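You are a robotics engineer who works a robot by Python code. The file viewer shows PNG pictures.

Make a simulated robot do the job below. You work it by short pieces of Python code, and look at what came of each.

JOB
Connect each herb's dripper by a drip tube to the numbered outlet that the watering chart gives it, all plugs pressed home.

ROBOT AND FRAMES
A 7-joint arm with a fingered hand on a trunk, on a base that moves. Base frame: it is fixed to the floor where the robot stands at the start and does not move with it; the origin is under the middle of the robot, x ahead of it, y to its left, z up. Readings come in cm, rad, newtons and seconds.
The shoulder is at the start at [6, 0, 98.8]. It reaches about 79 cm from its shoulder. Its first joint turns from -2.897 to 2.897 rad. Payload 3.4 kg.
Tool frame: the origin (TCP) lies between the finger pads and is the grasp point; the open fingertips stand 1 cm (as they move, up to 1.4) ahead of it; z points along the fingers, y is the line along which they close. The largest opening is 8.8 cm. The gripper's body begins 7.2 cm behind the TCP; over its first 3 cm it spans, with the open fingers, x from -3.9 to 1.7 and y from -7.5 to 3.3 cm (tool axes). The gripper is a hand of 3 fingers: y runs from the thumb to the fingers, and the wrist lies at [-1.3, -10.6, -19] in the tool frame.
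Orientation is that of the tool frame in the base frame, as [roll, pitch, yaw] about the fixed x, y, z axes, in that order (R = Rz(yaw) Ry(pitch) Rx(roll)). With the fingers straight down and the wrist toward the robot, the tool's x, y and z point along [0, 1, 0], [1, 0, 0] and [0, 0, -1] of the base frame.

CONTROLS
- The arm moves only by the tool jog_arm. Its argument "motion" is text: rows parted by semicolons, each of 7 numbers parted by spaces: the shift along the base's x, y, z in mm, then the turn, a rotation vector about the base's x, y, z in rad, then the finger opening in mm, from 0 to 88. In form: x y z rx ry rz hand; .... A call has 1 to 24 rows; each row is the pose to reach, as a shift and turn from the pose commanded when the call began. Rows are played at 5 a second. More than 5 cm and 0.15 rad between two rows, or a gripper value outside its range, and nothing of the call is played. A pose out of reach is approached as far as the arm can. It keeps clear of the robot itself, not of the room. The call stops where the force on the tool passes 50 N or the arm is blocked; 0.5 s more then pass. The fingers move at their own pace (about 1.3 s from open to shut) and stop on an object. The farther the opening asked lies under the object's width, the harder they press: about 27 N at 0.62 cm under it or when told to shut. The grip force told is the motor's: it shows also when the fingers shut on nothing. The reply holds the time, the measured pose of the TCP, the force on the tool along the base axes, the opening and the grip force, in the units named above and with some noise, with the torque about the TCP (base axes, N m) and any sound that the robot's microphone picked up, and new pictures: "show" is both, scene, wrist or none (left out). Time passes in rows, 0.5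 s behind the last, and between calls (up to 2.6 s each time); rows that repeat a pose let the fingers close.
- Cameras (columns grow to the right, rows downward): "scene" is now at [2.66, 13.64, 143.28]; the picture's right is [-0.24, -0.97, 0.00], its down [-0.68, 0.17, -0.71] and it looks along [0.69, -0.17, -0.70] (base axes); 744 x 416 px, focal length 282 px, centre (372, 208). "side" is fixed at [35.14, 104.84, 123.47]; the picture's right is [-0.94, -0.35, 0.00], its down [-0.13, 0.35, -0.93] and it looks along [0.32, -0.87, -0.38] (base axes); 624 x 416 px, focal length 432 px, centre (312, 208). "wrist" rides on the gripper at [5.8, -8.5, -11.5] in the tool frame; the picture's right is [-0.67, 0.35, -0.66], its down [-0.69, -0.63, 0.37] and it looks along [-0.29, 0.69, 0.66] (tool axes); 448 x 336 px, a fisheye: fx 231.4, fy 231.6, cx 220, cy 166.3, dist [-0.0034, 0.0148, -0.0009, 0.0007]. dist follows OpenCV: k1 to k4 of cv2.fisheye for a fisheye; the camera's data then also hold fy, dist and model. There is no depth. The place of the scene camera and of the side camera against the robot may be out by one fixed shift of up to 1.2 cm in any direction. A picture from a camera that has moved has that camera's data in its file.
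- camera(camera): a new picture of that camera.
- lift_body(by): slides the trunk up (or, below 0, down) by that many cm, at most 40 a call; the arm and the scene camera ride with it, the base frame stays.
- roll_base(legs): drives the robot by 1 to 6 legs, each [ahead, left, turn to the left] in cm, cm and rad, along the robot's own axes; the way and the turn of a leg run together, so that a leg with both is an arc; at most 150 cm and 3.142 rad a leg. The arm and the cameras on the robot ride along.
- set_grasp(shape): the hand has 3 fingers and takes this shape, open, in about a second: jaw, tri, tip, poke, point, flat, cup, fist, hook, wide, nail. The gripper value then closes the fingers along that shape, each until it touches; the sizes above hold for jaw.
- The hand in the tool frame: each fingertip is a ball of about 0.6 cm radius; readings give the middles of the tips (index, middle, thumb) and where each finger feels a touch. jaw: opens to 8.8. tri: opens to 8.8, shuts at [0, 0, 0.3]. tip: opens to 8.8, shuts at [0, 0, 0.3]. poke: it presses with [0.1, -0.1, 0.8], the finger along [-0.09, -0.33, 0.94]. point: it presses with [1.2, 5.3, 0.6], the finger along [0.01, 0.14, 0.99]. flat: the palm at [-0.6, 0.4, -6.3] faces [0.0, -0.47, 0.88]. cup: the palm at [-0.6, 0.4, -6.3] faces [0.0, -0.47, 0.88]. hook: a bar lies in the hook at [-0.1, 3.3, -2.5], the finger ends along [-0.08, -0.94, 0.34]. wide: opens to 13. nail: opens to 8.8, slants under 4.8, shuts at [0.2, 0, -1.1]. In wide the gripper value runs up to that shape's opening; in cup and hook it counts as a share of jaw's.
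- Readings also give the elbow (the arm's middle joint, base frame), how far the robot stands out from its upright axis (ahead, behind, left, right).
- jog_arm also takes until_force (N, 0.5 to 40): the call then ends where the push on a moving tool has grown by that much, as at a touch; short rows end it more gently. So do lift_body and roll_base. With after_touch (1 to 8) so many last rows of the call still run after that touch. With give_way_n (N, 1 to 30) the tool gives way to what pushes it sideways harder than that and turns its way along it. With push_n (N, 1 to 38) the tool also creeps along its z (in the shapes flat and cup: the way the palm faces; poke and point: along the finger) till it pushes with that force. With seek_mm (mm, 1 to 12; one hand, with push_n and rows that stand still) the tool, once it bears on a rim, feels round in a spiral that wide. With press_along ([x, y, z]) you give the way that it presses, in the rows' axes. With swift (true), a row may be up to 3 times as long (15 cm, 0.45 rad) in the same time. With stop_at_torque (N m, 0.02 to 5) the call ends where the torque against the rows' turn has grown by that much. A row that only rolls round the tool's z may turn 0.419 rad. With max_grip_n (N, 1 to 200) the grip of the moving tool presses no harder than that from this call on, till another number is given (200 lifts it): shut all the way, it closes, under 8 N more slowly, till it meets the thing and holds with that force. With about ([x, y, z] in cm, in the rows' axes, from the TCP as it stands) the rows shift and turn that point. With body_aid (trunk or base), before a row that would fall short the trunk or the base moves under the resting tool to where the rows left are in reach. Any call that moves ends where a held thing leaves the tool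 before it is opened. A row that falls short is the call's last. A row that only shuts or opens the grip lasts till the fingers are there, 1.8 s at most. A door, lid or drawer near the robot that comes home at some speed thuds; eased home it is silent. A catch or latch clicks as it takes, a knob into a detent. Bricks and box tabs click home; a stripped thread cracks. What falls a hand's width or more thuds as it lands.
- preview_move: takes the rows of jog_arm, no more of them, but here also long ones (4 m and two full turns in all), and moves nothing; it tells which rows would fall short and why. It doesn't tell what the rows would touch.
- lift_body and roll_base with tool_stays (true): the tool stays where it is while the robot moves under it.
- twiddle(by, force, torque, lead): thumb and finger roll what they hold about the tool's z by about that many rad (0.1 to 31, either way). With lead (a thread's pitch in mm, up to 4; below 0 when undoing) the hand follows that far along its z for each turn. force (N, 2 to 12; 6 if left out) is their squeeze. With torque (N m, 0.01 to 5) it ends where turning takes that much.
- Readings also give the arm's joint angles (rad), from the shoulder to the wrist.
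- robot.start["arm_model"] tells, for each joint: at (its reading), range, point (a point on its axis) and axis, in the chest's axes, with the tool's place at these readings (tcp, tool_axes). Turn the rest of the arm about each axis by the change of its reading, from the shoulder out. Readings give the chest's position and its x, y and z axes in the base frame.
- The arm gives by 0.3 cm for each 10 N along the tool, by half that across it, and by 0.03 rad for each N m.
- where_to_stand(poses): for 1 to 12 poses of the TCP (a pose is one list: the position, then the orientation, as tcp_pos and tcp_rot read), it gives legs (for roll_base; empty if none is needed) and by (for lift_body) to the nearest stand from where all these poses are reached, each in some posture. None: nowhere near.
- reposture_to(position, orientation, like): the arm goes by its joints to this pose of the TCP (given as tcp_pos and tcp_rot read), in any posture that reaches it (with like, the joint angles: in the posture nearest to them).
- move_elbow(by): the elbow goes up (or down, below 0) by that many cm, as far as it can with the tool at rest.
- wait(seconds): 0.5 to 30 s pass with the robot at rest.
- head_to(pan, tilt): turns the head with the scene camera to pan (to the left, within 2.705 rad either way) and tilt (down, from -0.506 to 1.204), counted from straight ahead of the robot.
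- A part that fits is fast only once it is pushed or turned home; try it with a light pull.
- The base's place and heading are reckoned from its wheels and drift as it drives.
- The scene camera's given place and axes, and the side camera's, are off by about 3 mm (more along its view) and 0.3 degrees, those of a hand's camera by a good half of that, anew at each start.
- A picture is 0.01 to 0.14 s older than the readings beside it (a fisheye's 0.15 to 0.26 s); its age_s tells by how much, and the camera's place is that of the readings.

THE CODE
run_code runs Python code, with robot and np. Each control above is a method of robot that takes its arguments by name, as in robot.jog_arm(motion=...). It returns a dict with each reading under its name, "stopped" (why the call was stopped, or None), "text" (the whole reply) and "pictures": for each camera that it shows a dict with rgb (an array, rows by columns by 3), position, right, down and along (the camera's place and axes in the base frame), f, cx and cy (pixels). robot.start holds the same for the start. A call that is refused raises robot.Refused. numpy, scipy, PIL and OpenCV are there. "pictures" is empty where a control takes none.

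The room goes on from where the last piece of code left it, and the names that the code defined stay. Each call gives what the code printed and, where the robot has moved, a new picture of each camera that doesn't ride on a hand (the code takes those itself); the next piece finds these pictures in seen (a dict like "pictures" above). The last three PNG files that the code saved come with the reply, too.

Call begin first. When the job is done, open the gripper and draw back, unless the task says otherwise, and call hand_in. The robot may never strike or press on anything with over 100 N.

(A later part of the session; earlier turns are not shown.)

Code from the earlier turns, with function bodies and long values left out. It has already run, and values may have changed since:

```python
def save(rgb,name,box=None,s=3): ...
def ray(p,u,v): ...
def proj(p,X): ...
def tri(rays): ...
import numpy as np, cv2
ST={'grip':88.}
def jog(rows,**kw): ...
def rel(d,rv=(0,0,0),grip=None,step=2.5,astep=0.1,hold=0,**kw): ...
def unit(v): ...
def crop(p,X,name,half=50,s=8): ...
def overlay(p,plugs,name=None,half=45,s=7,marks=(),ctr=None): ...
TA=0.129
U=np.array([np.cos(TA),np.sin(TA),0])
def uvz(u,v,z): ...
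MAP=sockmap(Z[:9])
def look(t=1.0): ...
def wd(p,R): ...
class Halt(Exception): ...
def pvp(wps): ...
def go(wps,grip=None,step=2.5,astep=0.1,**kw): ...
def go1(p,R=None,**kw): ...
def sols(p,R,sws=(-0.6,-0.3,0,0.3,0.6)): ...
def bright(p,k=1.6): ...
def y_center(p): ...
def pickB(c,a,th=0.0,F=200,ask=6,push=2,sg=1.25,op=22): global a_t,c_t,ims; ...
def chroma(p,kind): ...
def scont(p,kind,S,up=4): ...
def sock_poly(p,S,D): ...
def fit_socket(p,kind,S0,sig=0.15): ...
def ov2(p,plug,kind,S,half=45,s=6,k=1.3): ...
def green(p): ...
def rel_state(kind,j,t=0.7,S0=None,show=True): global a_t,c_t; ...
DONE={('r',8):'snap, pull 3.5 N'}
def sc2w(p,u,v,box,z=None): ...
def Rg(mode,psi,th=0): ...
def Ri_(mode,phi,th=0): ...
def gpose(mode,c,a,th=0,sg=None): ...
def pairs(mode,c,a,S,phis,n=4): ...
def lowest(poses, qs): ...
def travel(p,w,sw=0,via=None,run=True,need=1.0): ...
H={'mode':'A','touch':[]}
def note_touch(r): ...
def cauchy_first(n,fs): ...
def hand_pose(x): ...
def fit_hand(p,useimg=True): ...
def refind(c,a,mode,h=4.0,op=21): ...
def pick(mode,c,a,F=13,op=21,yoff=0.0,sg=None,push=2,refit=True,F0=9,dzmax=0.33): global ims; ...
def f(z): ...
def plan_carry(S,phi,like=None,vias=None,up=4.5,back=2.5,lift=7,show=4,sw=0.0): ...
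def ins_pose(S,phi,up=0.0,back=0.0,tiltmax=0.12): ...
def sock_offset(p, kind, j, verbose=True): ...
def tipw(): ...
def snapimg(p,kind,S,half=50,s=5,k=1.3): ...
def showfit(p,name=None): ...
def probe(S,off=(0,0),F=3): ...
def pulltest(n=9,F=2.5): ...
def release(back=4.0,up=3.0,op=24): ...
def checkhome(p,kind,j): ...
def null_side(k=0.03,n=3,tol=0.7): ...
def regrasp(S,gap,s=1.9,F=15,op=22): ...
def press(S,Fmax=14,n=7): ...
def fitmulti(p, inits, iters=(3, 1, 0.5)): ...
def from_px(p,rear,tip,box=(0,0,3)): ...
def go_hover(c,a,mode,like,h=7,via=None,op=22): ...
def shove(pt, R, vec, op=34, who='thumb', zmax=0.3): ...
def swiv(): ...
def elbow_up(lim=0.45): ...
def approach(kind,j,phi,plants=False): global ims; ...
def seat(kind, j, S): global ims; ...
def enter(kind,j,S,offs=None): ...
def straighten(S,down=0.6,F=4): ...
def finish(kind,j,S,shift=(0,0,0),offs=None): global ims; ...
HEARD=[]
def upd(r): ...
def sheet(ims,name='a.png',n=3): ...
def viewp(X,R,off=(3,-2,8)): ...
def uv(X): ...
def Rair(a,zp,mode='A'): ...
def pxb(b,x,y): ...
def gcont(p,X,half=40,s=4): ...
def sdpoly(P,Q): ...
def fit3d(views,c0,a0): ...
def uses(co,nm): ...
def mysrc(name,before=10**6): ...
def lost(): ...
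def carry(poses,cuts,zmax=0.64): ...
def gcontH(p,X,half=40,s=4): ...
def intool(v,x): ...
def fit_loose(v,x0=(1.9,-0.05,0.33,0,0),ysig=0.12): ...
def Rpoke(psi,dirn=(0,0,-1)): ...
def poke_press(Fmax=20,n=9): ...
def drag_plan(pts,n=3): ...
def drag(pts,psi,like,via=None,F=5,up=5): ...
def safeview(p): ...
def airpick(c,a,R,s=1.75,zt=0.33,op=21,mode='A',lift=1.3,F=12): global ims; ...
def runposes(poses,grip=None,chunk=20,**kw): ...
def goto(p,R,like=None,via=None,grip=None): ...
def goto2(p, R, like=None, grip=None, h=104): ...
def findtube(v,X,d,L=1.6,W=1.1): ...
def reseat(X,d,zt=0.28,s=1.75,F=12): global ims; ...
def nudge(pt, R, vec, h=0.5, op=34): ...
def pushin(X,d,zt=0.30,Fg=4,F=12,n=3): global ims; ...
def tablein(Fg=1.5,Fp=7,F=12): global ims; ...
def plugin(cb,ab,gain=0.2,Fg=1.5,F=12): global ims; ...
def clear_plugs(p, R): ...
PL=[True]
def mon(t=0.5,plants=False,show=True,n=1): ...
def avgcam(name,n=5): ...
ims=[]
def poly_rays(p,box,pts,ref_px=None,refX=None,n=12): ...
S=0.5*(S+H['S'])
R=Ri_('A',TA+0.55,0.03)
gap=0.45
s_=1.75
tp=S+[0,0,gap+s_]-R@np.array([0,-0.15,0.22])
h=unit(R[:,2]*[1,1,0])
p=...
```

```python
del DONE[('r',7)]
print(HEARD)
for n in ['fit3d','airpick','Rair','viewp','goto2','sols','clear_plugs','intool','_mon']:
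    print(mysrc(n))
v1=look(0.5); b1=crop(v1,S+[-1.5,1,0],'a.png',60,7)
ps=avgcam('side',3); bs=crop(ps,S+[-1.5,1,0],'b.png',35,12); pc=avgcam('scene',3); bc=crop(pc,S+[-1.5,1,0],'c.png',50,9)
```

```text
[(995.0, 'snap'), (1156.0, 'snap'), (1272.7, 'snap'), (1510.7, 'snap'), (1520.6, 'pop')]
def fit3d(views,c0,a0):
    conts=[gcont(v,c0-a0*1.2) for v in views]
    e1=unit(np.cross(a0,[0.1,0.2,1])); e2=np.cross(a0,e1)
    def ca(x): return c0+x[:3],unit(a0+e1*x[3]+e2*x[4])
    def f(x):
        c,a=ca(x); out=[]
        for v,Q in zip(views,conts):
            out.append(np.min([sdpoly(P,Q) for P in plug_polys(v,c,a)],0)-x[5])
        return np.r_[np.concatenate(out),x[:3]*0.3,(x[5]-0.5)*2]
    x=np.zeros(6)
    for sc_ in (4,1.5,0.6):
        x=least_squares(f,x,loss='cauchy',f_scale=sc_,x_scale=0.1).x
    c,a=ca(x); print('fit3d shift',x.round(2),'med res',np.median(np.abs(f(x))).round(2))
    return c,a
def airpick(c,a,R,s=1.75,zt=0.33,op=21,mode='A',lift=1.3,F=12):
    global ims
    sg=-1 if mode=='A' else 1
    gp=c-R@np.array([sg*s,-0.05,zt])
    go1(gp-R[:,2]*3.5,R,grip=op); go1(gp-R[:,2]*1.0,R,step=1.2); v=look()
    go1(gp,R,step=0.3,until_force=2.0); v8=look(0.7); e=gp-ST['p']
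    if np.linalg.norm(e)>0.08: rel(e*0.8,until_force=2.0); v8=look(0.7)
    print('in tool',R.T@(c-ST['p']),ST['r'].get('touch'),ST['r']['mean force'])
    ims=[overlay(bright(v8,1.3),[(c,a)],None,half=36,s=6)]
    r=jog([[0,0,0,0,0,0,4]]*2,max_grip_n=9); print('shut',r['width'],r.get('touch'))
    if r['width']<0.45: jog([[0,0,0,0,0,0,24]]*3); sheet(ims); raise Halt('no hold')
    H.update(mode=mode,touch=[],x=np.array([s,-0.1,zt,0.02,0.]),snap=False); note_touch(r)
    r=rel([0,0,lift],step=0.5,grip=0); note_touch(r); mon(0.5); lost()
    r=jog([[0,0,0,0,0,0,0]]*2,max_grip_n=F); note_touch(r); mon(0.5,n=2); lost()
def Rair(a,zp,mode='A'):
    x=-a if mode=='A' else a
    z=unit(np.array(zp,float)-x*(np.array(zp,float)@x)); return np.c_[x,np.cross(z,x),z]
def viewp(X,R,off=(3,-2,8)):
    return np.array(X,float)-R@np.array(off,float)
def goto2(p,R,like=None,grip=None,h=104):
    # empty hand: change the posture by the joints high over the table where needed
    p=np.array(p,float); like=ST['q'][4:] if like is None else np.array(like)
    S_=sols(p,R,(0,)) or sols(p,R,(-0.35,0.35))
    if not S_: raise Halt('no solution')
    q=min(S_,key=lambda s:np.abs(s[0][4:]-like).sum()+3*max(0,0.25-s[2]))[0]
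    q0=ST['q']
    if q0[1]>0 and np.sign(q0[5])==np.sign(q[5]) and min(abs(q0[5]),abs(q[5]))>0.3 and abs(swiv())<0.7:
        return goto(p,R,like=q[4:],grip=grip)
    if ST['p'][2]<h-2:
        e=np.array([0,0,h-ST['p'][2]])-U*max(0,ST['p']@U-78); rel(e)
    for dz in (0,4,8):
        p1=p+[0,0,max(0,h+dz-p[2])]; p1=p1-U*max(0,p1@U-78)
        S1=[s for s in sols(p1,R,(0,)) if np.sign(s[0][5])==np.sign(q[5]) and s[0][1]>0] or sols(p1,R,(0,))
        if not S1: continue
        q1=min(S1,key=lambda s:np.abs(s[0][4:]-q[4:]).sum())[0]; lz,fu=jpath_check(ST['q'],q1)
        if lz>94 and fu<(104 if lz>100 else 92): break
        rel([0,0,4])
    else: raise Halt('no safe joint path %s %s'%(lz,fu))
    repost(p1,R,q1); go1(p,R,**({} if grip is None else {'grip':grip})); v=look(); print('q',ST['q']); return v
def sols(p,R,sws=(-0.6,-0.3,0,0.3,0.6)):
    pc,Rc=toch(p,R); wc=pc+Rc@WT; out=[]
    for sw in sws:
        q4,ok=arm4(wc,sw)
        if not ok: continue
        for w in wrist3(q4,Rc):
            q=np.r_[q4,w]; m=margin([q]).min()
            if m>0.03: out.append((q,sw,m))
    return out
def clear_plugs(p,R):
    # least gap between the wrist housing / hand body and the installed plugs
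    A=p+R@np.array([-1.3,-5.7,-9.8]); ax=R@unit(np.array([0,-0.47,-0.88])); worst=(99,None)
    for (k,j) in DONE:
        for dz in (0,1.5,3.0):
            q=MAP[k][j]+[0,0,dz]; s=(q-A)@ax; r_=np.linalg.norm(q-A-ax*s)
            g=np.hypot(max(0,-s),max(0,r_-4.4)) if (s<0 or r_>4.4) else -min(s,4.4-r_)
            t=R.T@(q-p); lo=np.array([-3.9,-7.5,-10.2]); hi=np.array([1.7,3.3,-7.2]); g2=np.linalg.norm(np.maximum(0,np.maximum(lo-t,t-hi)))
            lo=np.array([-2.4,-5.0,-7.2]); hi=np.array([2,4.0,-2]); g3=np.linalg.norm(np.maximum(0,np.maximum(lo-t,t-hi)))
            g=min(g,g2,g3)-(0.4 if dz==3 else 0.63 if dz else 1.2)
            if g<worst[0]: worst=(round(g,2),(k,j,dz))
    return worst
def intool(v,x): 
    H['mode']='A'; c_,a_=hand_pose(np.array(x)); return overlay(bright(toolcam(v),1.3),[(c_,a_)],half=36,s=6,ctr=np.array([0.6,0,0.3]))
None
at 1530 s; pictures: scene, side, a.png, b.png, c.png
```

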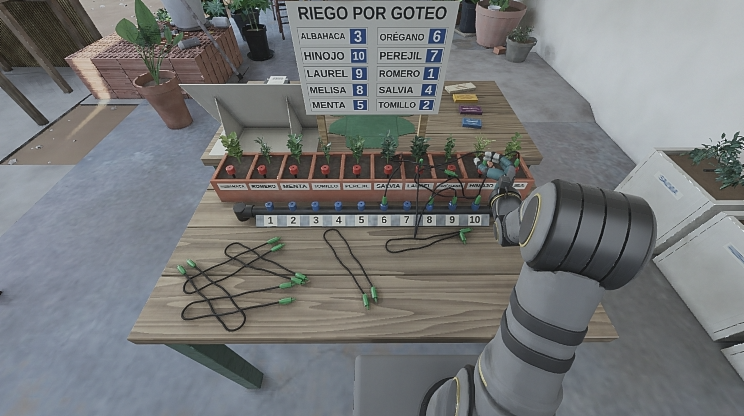

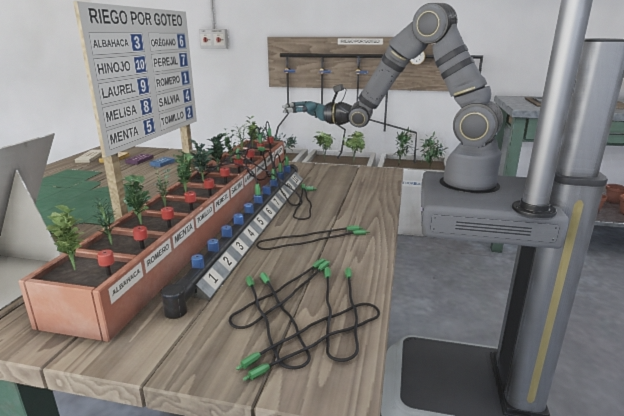

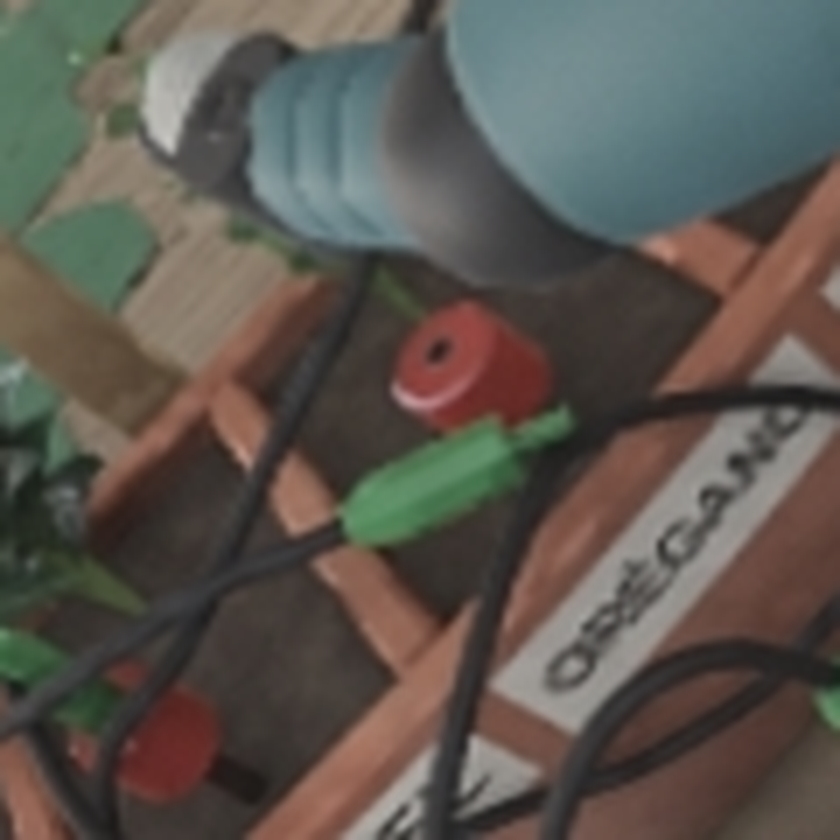

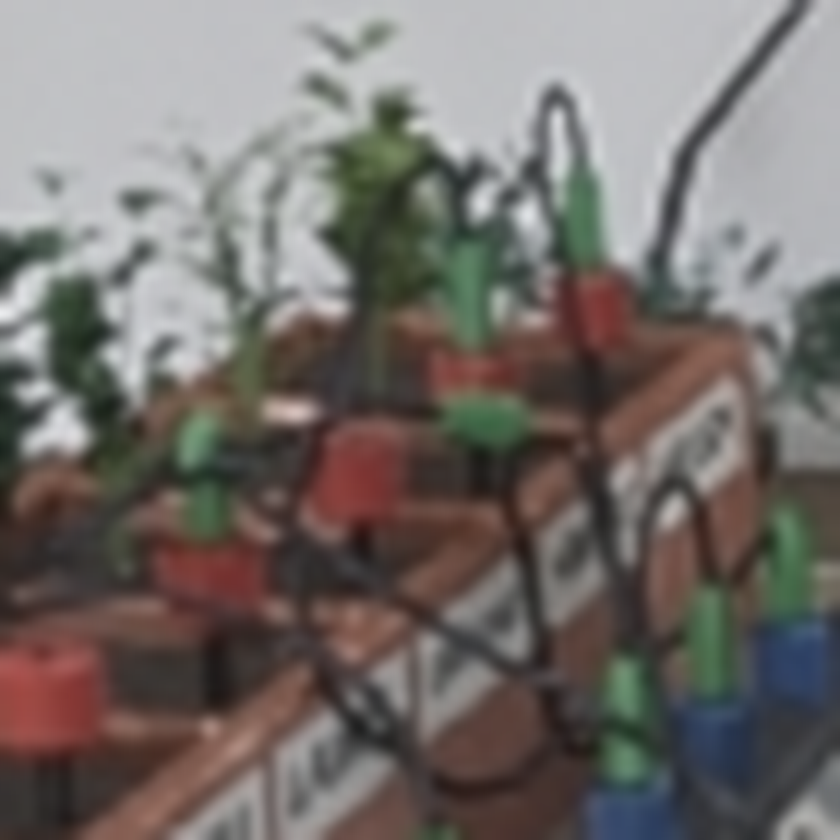

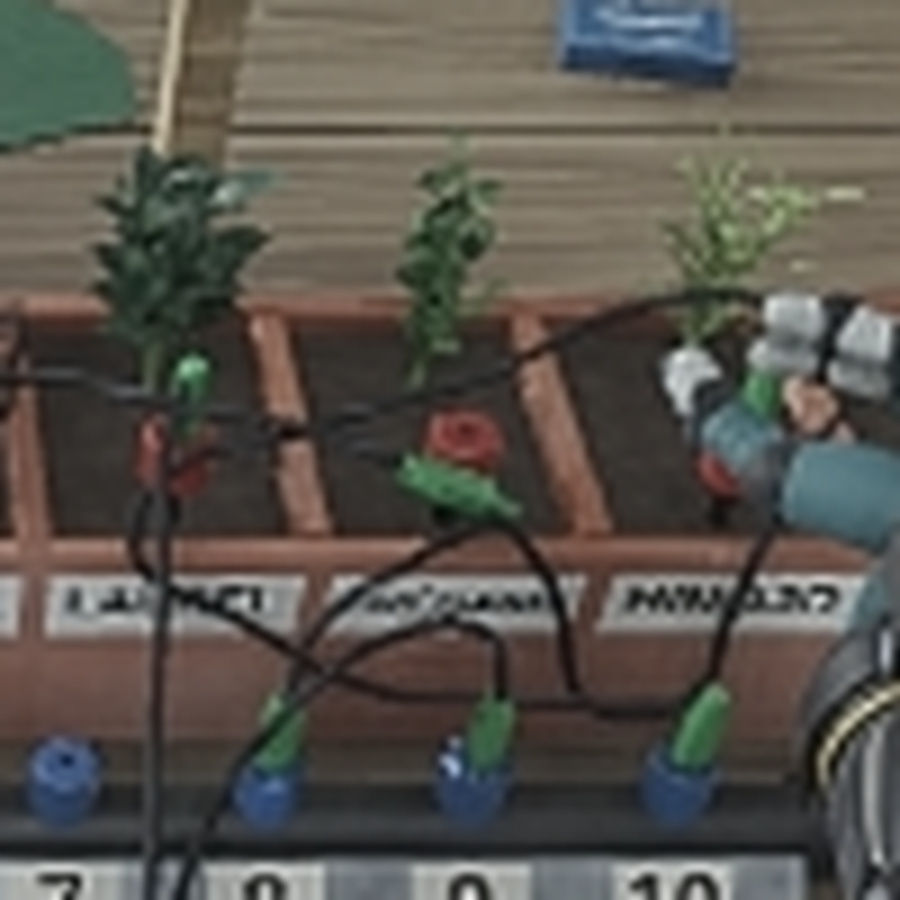

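```python
Sc=MAP['r'][7]-[0,0,0.75]
def rayc(p,box,px,ref_px=None,refX=None):
    q=np.array(pxb(box,*px),float)
    if ref_px is not None: q+=proj(p,refX)-np.array(pxb(box,*ref_px))
    return ray(p,*q)
rear,e1=tri([rayc(v1,b1,(345,527)),rayc(pc,bc,(400,464),(464,448),Sc),rayc(ps,bs,(445,408),(362,475),Sc)])
tip,e2=tri([rayc(v1,b1,(570,418)),rayc(pc,bc,(518,511),(464,448),Sc),rayc(ps,bs,(545,425),(362,475),Sc)])
print(uv(rear),e1,uv(tip),e2,np.linalg.norm(tip-rear))
a0=unit(tip-rear); c0=(rear+tip)/2+a0*0.94
for pitch in (0,0.4,0.8,1.2,1.57):
    zd=U*np.cos(pitch)-np.array([0,0,1])*np.sin(pitch); R=Rair(a0,zd); gp=c0+R[:,0]*1.75
    print(pitch,round(wd(gp,R),1),clear_plugs(gp,R),[(s[0][4:].round(2),s[1]) for s in sols(gp,R,(-0.35,0,0.35))])
print(ST['q'])
```

```text
[ 91.58 -20.    92.3 ] [0.17317173111065348, 0.09186123701359919, 0.22341807683060033] [ 90.4  -23.84  91.16] [0.11404147276638936, 0.06711276559402189, 0.05520666486499495] 4.179228831844823
0 45.7 (np.float64(0.5), ('b', 7, 1.5)) [(array([-2.45,  1.62, -2.8 ]), -0.35), (array([ 0.69, -1.62,  0.34]), -0.35), (array([ 0.4 , -1.74,  0.14]), 0), (array([ 0.09, -1.79, -0.08]), 0.35)]
0.4 40.5 (np.float64(1.99), ('b', 8, 3.0)) [(array([-2.67,  1.23, -2.74]), -0.35), (array([ 0.47, -1.23,  0.4 ]), -0.35), (array([ 0.3 , -1.32,  0.15]), 0), (array([ 0.12, -1.37, -0.1 ]), 0.35)]
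0.8 39.4 (np.float64(2.57), ('b', 8, 3.0)) [(array([ 0.15, -0.74,  0.55]), -0.35), (array([ 0.19, -0.78,  0.17]), 0), (array([ 0.2 , -0.83, -0.18]), 0.35)]
1.2 42.8 (np.float64(4.06), ('b', 8, 3.0)) [(array([ 2.34,  0.32, -1.77]), -0.35), (array([-0.8 , -0.32,  1.37]), -0.35), (array([-0.21, -0.19,  0.51]), 0), (array([-2.49,  0.25,  2.51]), 0.35), (array([ 0.65, -0.25, -0.63]), 0.35)]
1.57 48.9 (np.float64(5.65), ('b', 8, 3.0)) [(array([ 0.97,  0.57, -0.45]), -0.35), (array([-2.17, -0.57,  2.69]), -0.35), (array([ 0.4 ,  0.44, -0.13]), 0), (array([-0.32,  0.43,  0.35]), 0.35), (array([ 2.82, -0.43, -2.79]), 0.35)]
[ 0.29  0.39 -0.12  2.16 -0.36 -1.    1.8 ]
at 1530 s; pictures: none, as the robot has not moved
```

```python
zd=U*np.cos(0.95)-np.array([0,0,1])*np.sin(0.95); R=Rair(a0,zd); mid=c0-a0*1.2
try:
    pv=viewp(mid,R,(3,-2,8)); print(uv(pv),safeview(pv))
    v2=goto2(pv,R,like=[0.1,-0.6,0.2],grip=24); v2=look(0.7)
    pv=viewp(mid,R,(3.0,1.5,5.5)); print(uv(pv)); go1(pv,R); v3=look(0.8)
    c,a=fit3d([v1,v2,v3],c0,a0); print(uv(c),uv(a))
    sheet([overlay(bright(v,1.3),[(c,a)],None,half=45,s=5) for v in (v1,v2,v3)],'a.png')
except Halt as e: print('HALT',e)
```

```text
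[ 86.92 -25.64  98.44] None
goto q [ 0.27  0.35  0.    1.99 -0.15 -0.45  0.4 ] 0 0.57
travel rows 14 clear 11.5 end [ 89.4  -14.8   98.44]
[ 85.79 -24.14  94.57]
fit3d shift [-0.03 -0.03 -0.19 -0.02  0.01 -0.03] med res 0.42
[ 90.69 -22.81  91.29] [-0.26 -0.92 -0.28]
at 1537 s; pictures: scene, side, a.png
```

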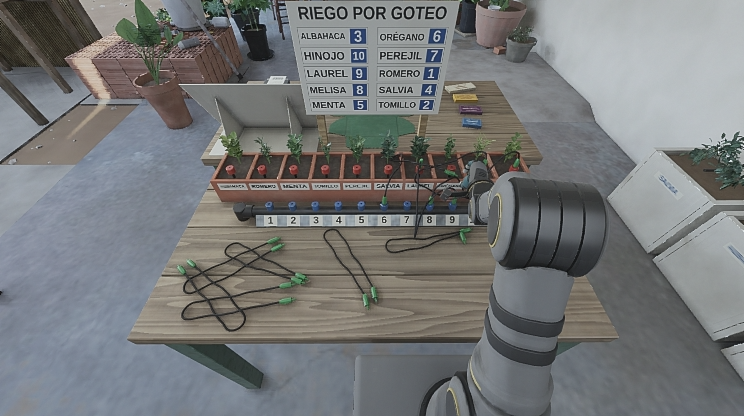

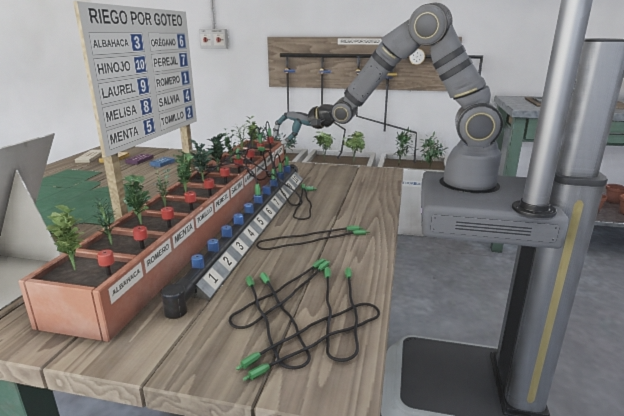

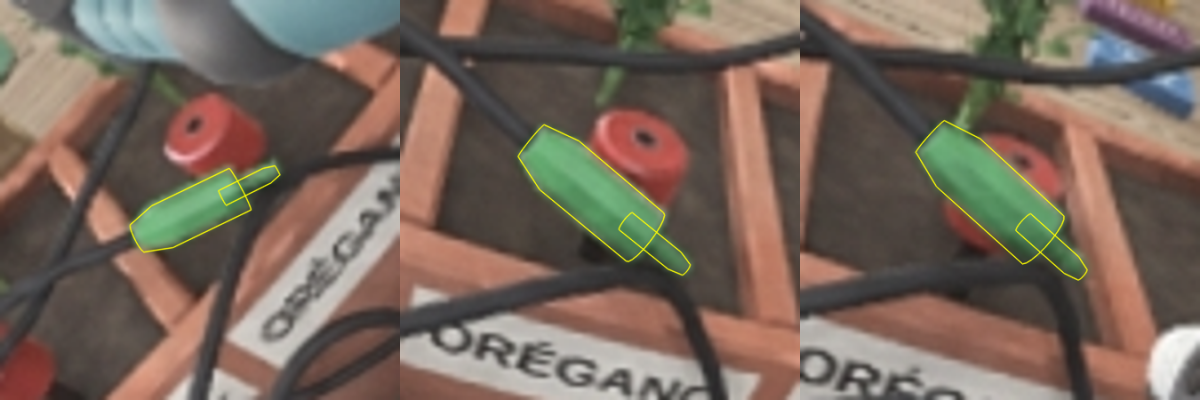

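```python
print(mysrc('overlay')); print(mysrc('safeview'))
b2=crop(v2,c,'a.png',45,9); b3=crop(v3,c,'b.png',55,8)
```

```text
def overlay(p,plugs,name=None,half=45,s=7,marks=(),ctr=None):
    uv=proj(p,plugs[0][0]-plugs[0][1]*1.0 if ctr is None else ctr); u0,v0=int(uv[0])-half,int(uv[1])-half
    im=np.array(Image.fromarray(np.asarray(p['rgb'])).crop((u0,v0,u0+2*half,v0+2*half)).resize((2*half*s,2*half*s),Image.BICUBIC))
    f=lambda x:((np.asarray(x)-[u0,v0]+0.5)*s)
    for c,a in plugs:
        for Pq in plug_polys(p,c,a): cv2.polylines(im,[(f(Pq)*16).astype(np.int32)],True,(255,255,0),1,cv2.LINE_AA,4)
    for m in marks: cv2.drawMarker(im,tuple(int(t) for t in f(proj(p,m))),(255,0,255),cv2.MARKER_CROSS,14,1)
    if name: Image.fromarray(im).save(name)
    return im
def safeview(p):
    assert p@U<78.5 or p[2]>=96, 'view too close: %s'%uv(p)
at 1537 s; pictures: a.png, b.png
```

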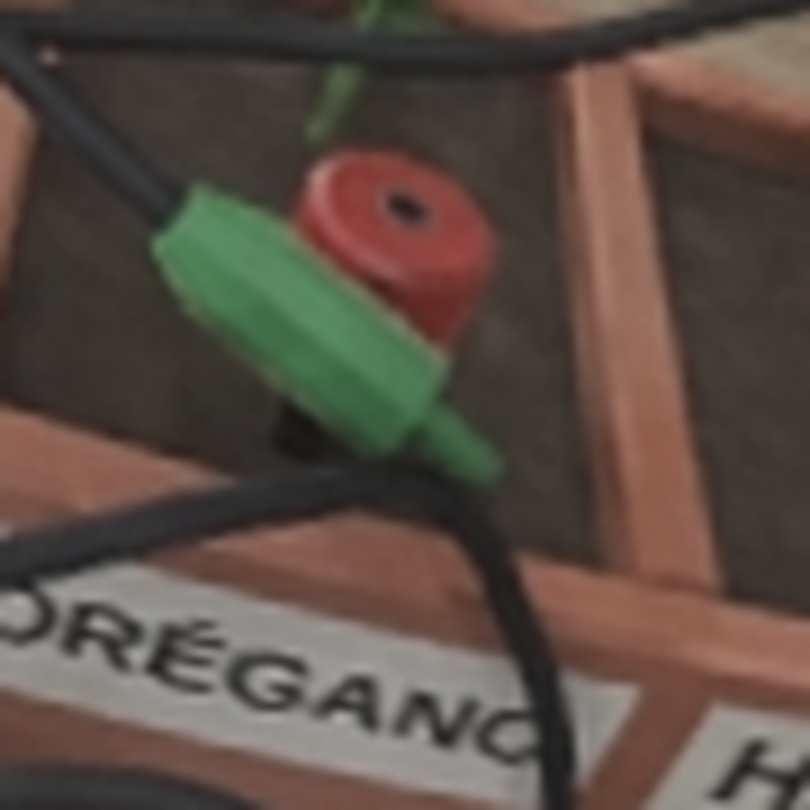

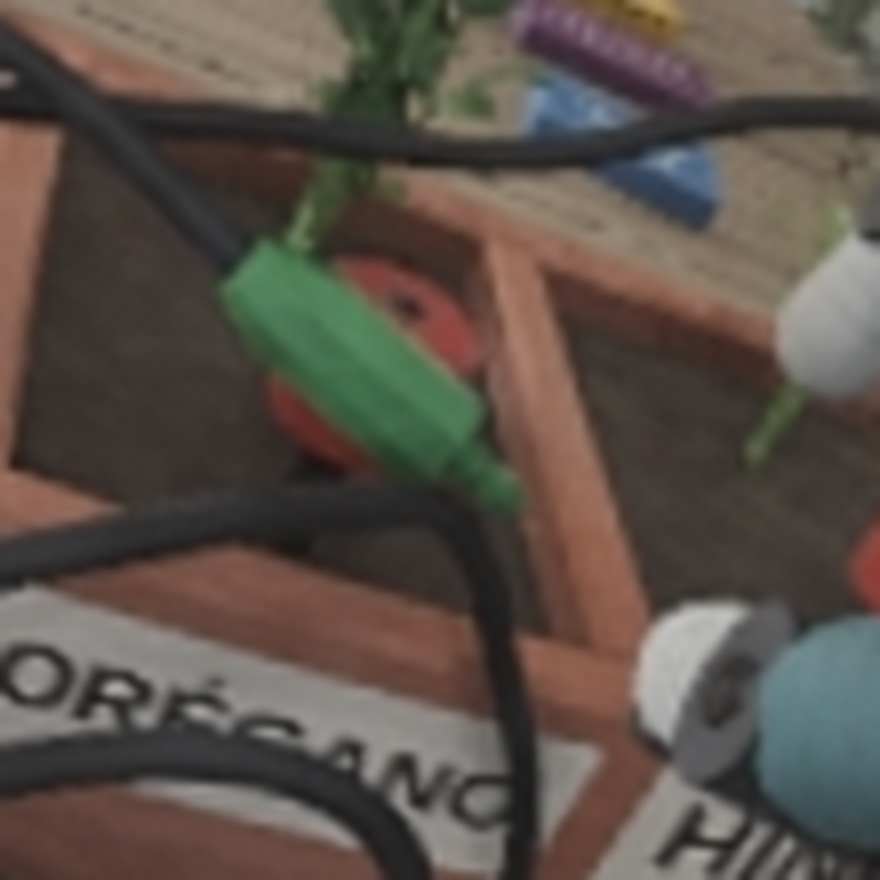

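```python
r1=poly_rays(v1,b1,[(570,440),(530,490),(505,560),(470,690),(440,820)])
r2=poly_rays(v2,b2,[(440,500),(350,488),(250,505),(120,540),(0,572)])
r3=poly_rays(v3,b3,[(450,515),(350,505),(250,515),(120,545),(0,570)])
PT=[]
for q in r3[::6]:
    A=min((tri([q,x]) for x in r2),key=lambda x:x[1][0]); B=min((tri([q,x]) for x in r1),key=lambda x:x[1][0]); PT.append(A[0]); print(uv(A[0]),round(A[1][0],2),uv(B[0]),round(B[1][0],2))
for pitch in (0.6,0.95,1.3):
    zd=U*np.cos(pitch)-np.array([0,0,1])*np.sin(pitch); R_=Rair(a,zd); gp=c-R_@np.array([-1.75,-0.05,0.3]); print(pitch,[(R_.T@(x-gp)).round(1) for x in PT])
```

```text
[ 89.51 -22.79  91.2 ] 0.0 [ 90.5  -23.21  90.58] 0.0
[ 89.65 -22.33  90.98] 0.01 [ 91.07 -22.9   90.07] 0.0
[ 88.66 -21.44  91.49] 0.01 [ 88.26 -21.3   91.75] 0.0
[ 88.33 -20.91  91.47] 0.0 [ 88.73 -21.04  91.2 ] 0.0
[ 87.72 -20.3   91.65] 0.0 [ 89.24 -20.77  90.61] 0.0
[ 87.42 -19.73  91.48] 0.0 [ 88.19 -19.94  90.93] 0.0
[ 87.17 -19.19  91.28] 0.0 [103.02 -22.94  79.54] 0.0
[ 88.7  -19.22  89.7 ] 0.17 [ 87.36 -18.78  90.8 ] 0.0
0.6 [array([-2.1, -0.7, -0.6]), array([-1.7, -1. , -0.4]), array([-1. , -1.5, -1.5]), array([-0.6, -1.9, -1.8]), array([-0.1, -2.3, -2.4]), array([ 0.3, -2.8, -2.6]), array([ 0.7, -3.3, -2.7]), array([ 0.6, -3.7, -0.6])]
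0.95 [array([-2.1, -1. , -0.3]), array([-1.7, -1.2, -0.1]), array([-1., -2., -1.]), array([-0.6, -2.4, -1.1]), array([-0.1, -3. , -1.6]), array([ 0.3, -3.6, -1.6]), array([ 0.7, -4.1, -1.6]), array([ 0.6, -3.8,  0.6])]
1.3 [array([-2.1, -1.1, -0. ]), array([-1.7, -1.2,  0.3]), array([-1. , -2.3, -0.3]), array([-0.6, -2.8, -0.3]), array([-0.1, -3.5, -0.5]), array([ 0.3, -4. , -0.4]), array([ 0.7, -4.5, -0.2]), array([ 0.6, -3.5,  1.8])]
at 1537 s; pictures: none, as the robot has not moved
```

```python
PL[0]=False
zd=U*np.cos(1.1)-np.array([0,0,1])*np.sin(1.1); R=Rair(a,zd)
try:
    gp=c-R@np.array([-1.75,-0.05,0.28])
    print(pvp([(gp-R[:,2]*5.5,R),(gp-R[:,2]*3.5,R),(gp,R)]))
    go1(gp-R[:,2]*5.5,R,grip=19)
    airpick(c,a,R,zt=0.28,op=19,lift=1.5)
except Halt as e: print('HALT',e)
sheet(ims+[showfit(ST['w'])],'a.png')
```

```text
every row is in reach
in tool [-1.78 -0.19  0.29] None [0.07, -0.35, 0.1]
shut 0.37 None
HALT no hold
at 1547 s; pictures: scene, side, a.png
```

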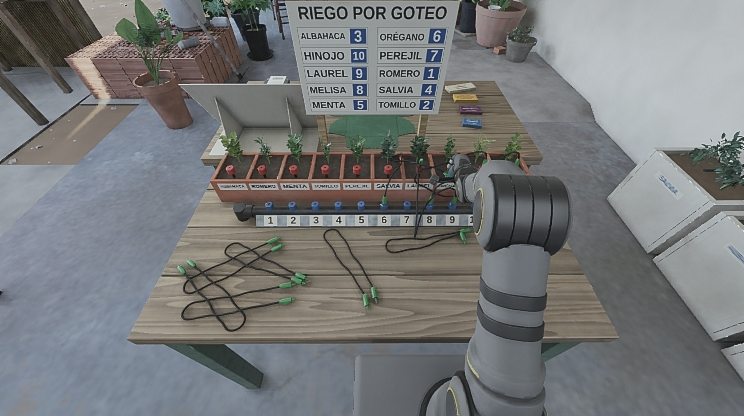

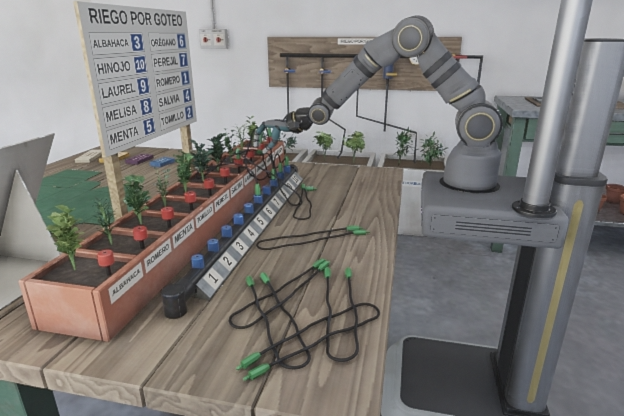

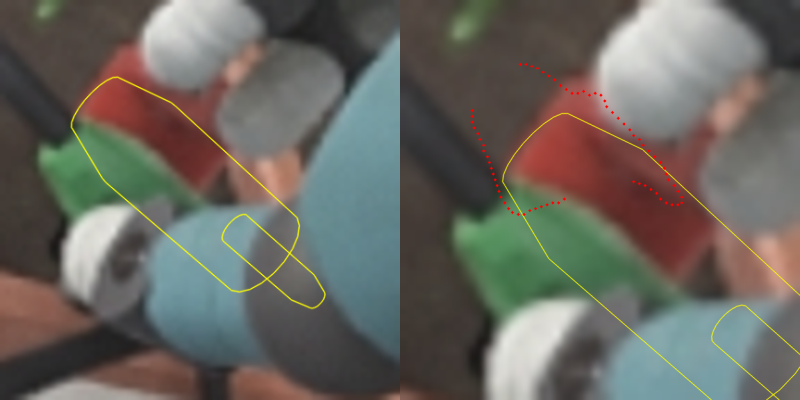

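```python
v4=look(0.8); b4=crop(v4,c,'a.png',55,8); print(ST['r']['fingertips'],ST['r']['mean force'])
ps=avgcam('side',3); bs=crop(ps,c,'b.png',25,16); pc=avgcam('scene',3); bc=crop(pc,c,'c.png',35,12)
```

```text
[[0.51, 1.86, 0.26], [-0.86, 1.8, 0.32], [0.0, -1.86, 0.22]] [0.01, 0.11, 0.12]
at 1548 s; pictures: scene, side, a.png, b.png, c.png
```

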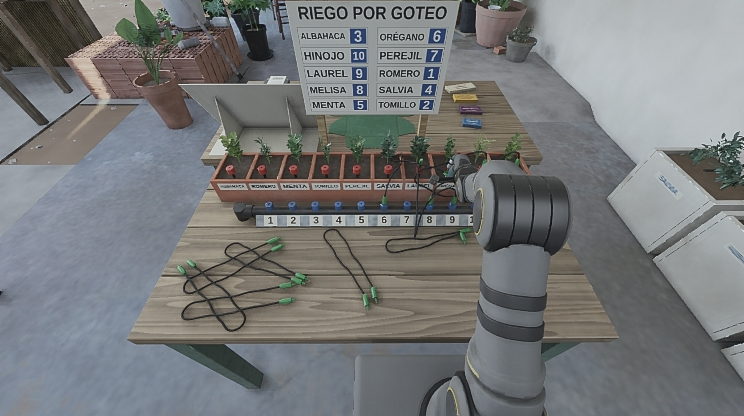

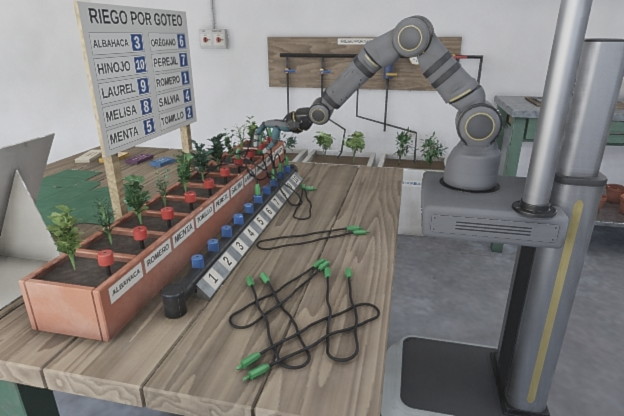

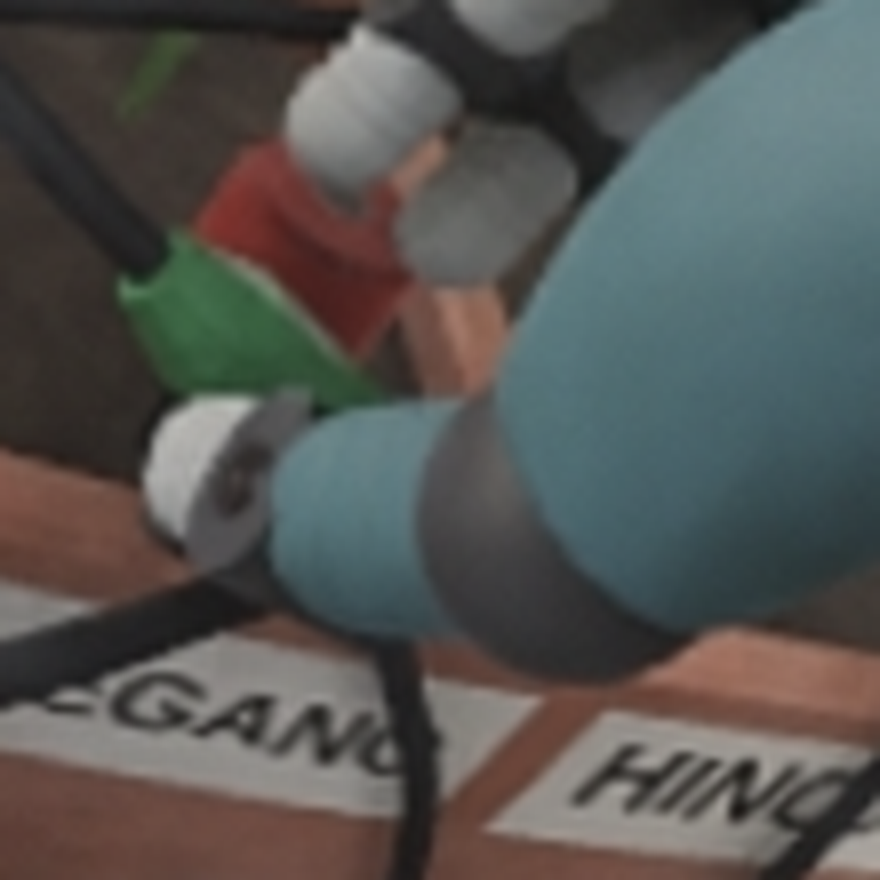

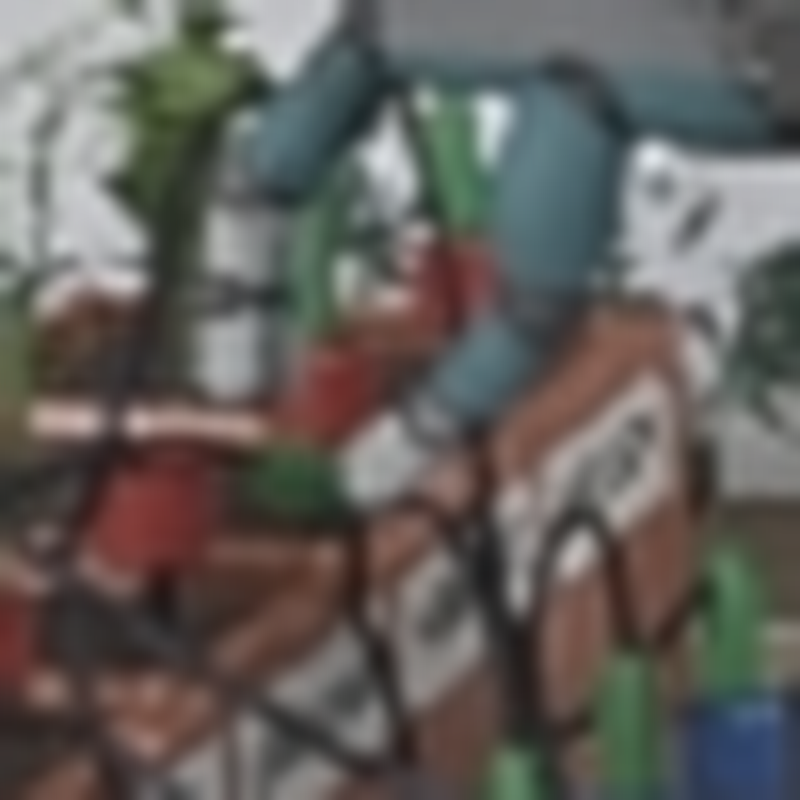

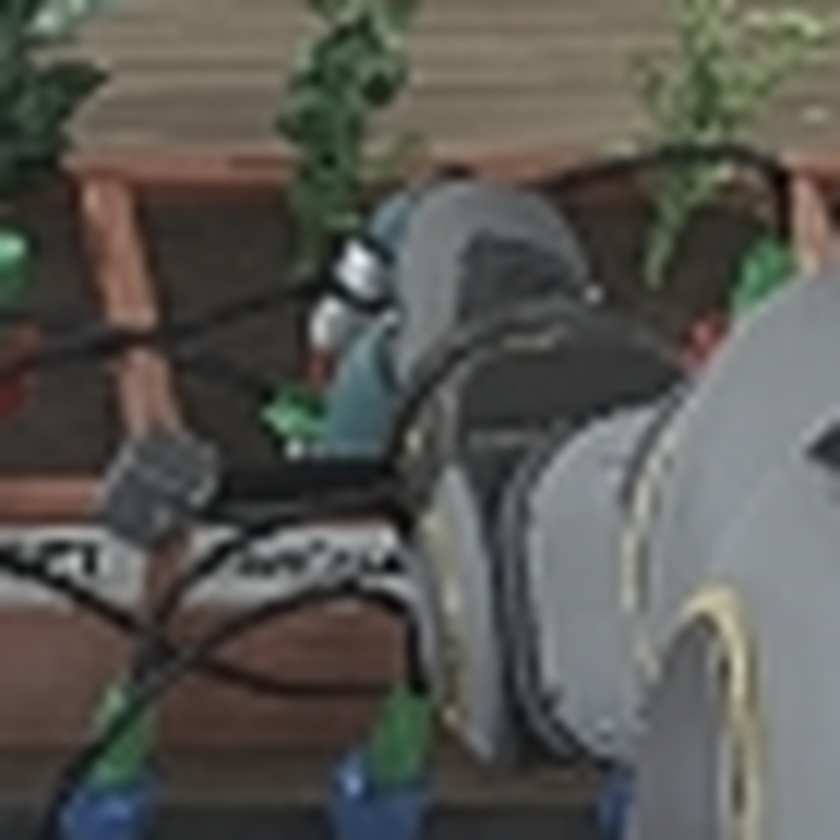

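```python
r=rel(ST['R'][:,2]*1.05,step=0.3,until_force=2.0); v5=look(0.9); print(ST['r']['mean force'],ST['r'].get('touch'),uv(ST['p']))
sheet([intool(v5,[1.75,-0.1,0.28,0,0])],'a.png',n=1)
ps=avgcam('side',3); bs=crop(ps,c,'b.png',25,16)
```

```text
[0.18, 0.06, 0.35] None [ 91.8  -21.14  91.12]
at 1550 s; pictures: scene, side, a.png, b.png
```

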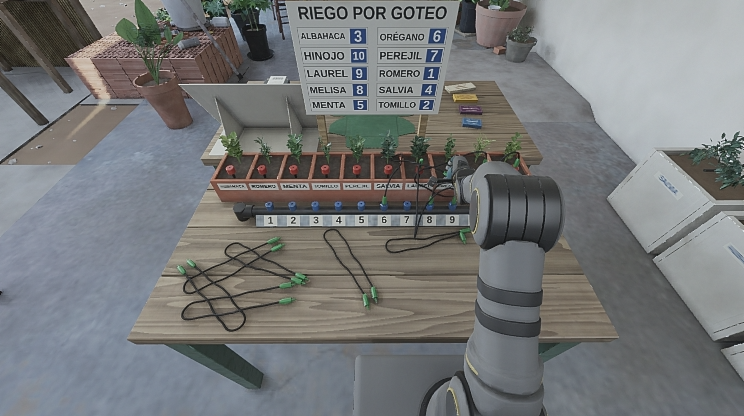

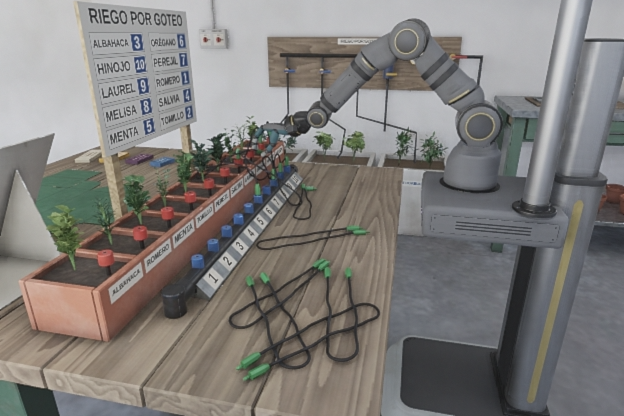

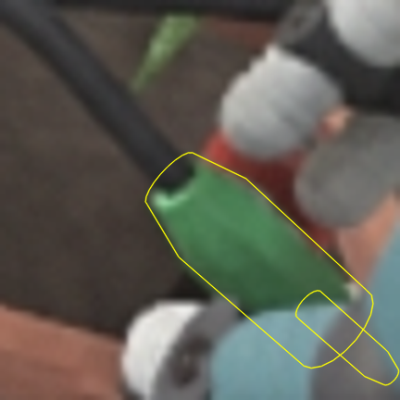

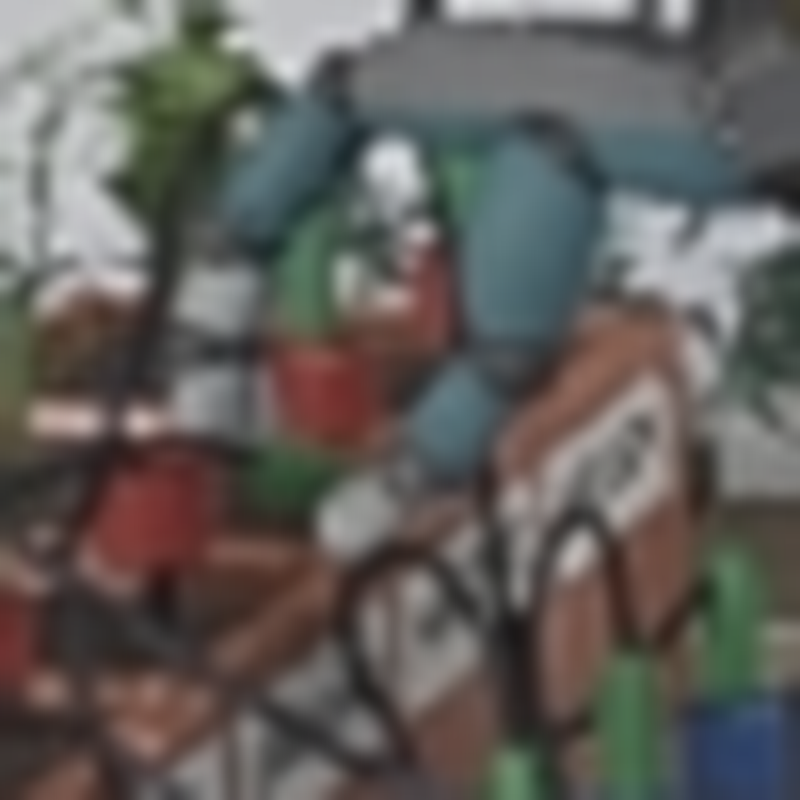

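```python
try:
    R=ST['R']; rel(R@np.array([-0.25,-0.1,0.05]),step=0.3); v=look(0.6); ims=[intool(v,[1.75,-0.1,0.28,0,0])]
    r=jog([[0,0,0,0,0,0,4]]*2,max_grip_n=9); print('shut',r['width'],r.get('touch'))
    if not r.get('touch'): raise Halt('no hold')
    H.update(mode='A',touch=[],x=np.array([1.75,-0.1,0.3,0.02,0.]),snap=False); note_touch(r)
    r=rel([0,0,1.5],step=0.5,grip=0); note_touch(r); mon(0.5); lost()
    r=jog([[0,0,0,0,0,0,0]]*2,max_grip_n=12); note_touch(r); mon(0.5,n=2); lost()
except Halt as e: print('HALT',e)
sheet(ims+[showfit(ST['w'])],'a.png')
```

```text
shut 0.61 [[0.52, 0.52, 0.46], [-0.84, 0.37, 0.26], [-0.09, -0.75, 0.27]]
t 1555 w 0.59 g 9.6 x [ 1.66 -0.17  0.36  0.05 -0.02  0.19] tip [-2.74 -0.29  0.41] (0.37, 58, np.float64(-0.18), np.float64(0.03)) 
t 1557 w 0.56 g 11.9 x [ 1.66 -0.17  0.31  0.05 -0.03  0.18] tip [-2.74 -0.31  0.4 ] (0.4, 60, np.float64(-0.18), np.float64(0.04))
at 1557 s; pictures: scene, side, a.png
```

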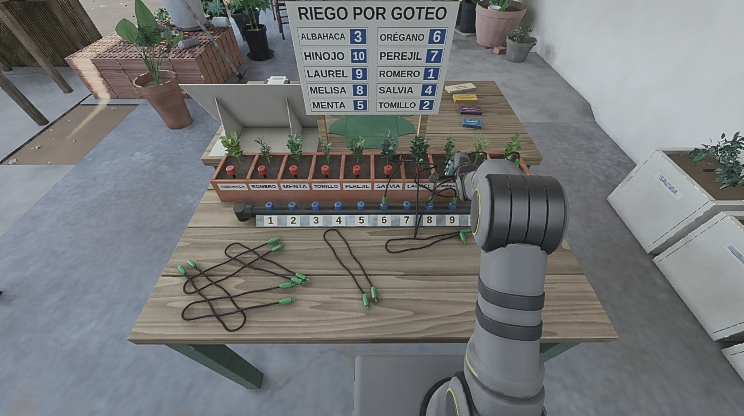

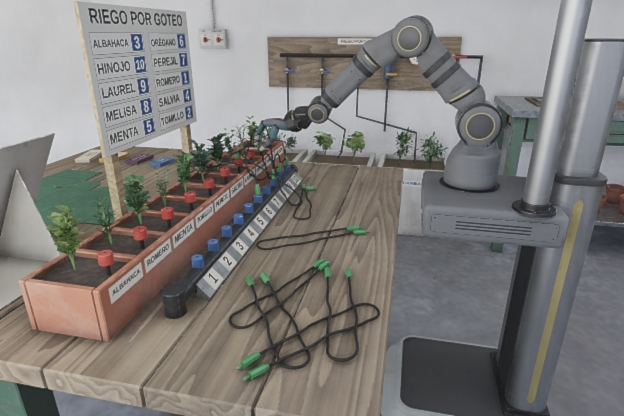

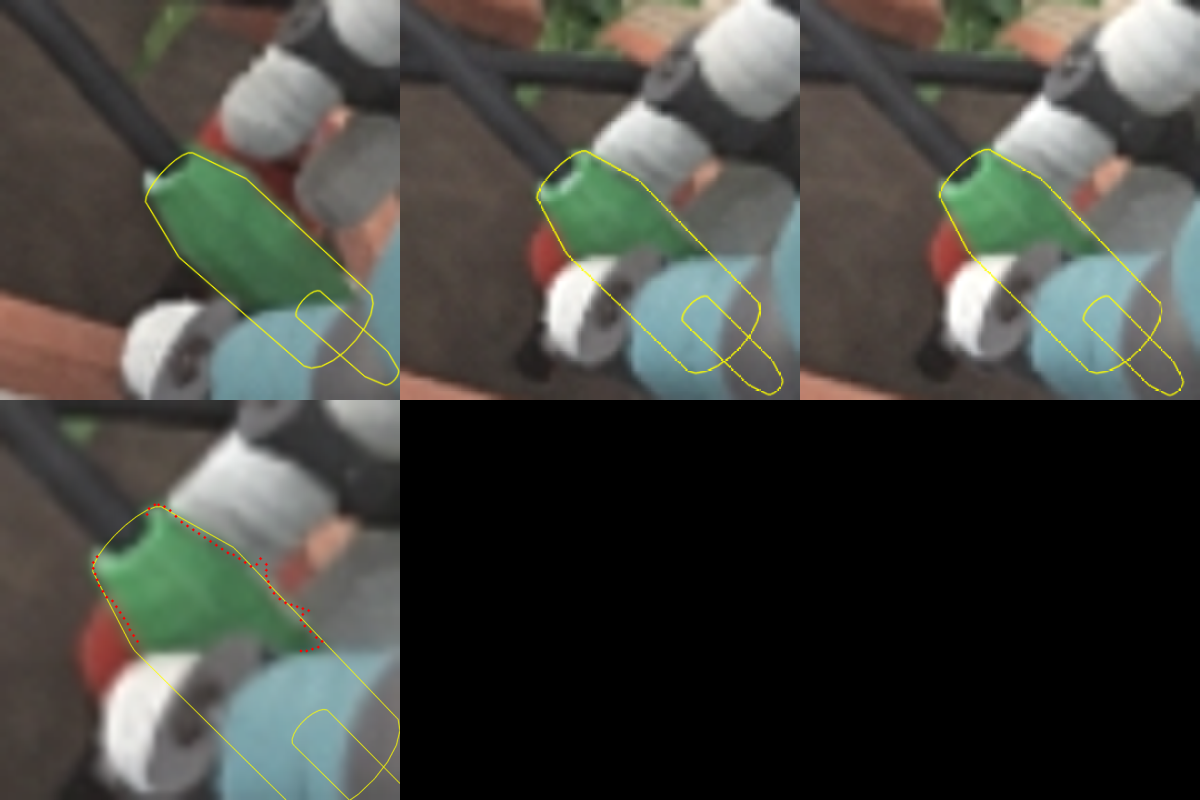

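```python
S=MAP['r'][7]+0.0; ims=[]
tp,R=ins_pose(S,0.5,0.0); print(clear_plugs(tp,R))
tp,R=ins_pose(S,0.5,0.7,2.5); print(clear_plugs(tp,R))
poses=plan_carry(S,0.5,like=[0,-1.1,1.6],lift=3.5,up=3.5,back=3.0,vias=[uvz(92.5,-22.5,97.5)])
print(len(poses))
```

```text
(np.float64(1.71), ('b', 8, 3.0))
(np.float64(2.76), ('b', 9, 3.0))
0 [93.53 -9.83 94.3 ] plug [-0.18 -0.93 -0.33] low 91.9 [ 0.01  0.55 -0.2   1.77 -0.22 -0.33  0.61]
4 [ 93.95 -10.44  96.75] plug [-0.2  -0.77 -0.6 ] low 94.3 [ 0.08  0.54 -0.15  1.82 -0.2  -0.5   0.86]
8 [ 94.6  -11.42  97.38] plug [-0.15 -0.46 -0.87] low 95.7 [ 0.18  0.61 -0.07  1.84 -0.18 -0.72  1.19]
12 [ 94.77 -13.11  96.89] plug [-0.05 -0.08 -1.  ] low 91.9 [ 0.26  0.73 -0.01  1.81 -0.17 -0.94  1.53]
13 [ 94.81 -13.53  96.76] plug [-0.01  0.01 -1.  ] low 90.7 [ 0.28  0.77  0.    1.8  -0.16 -1.    1.61]
clear 1.1
every row is in reach
14
at 1557 s; pictures: scene, side
```

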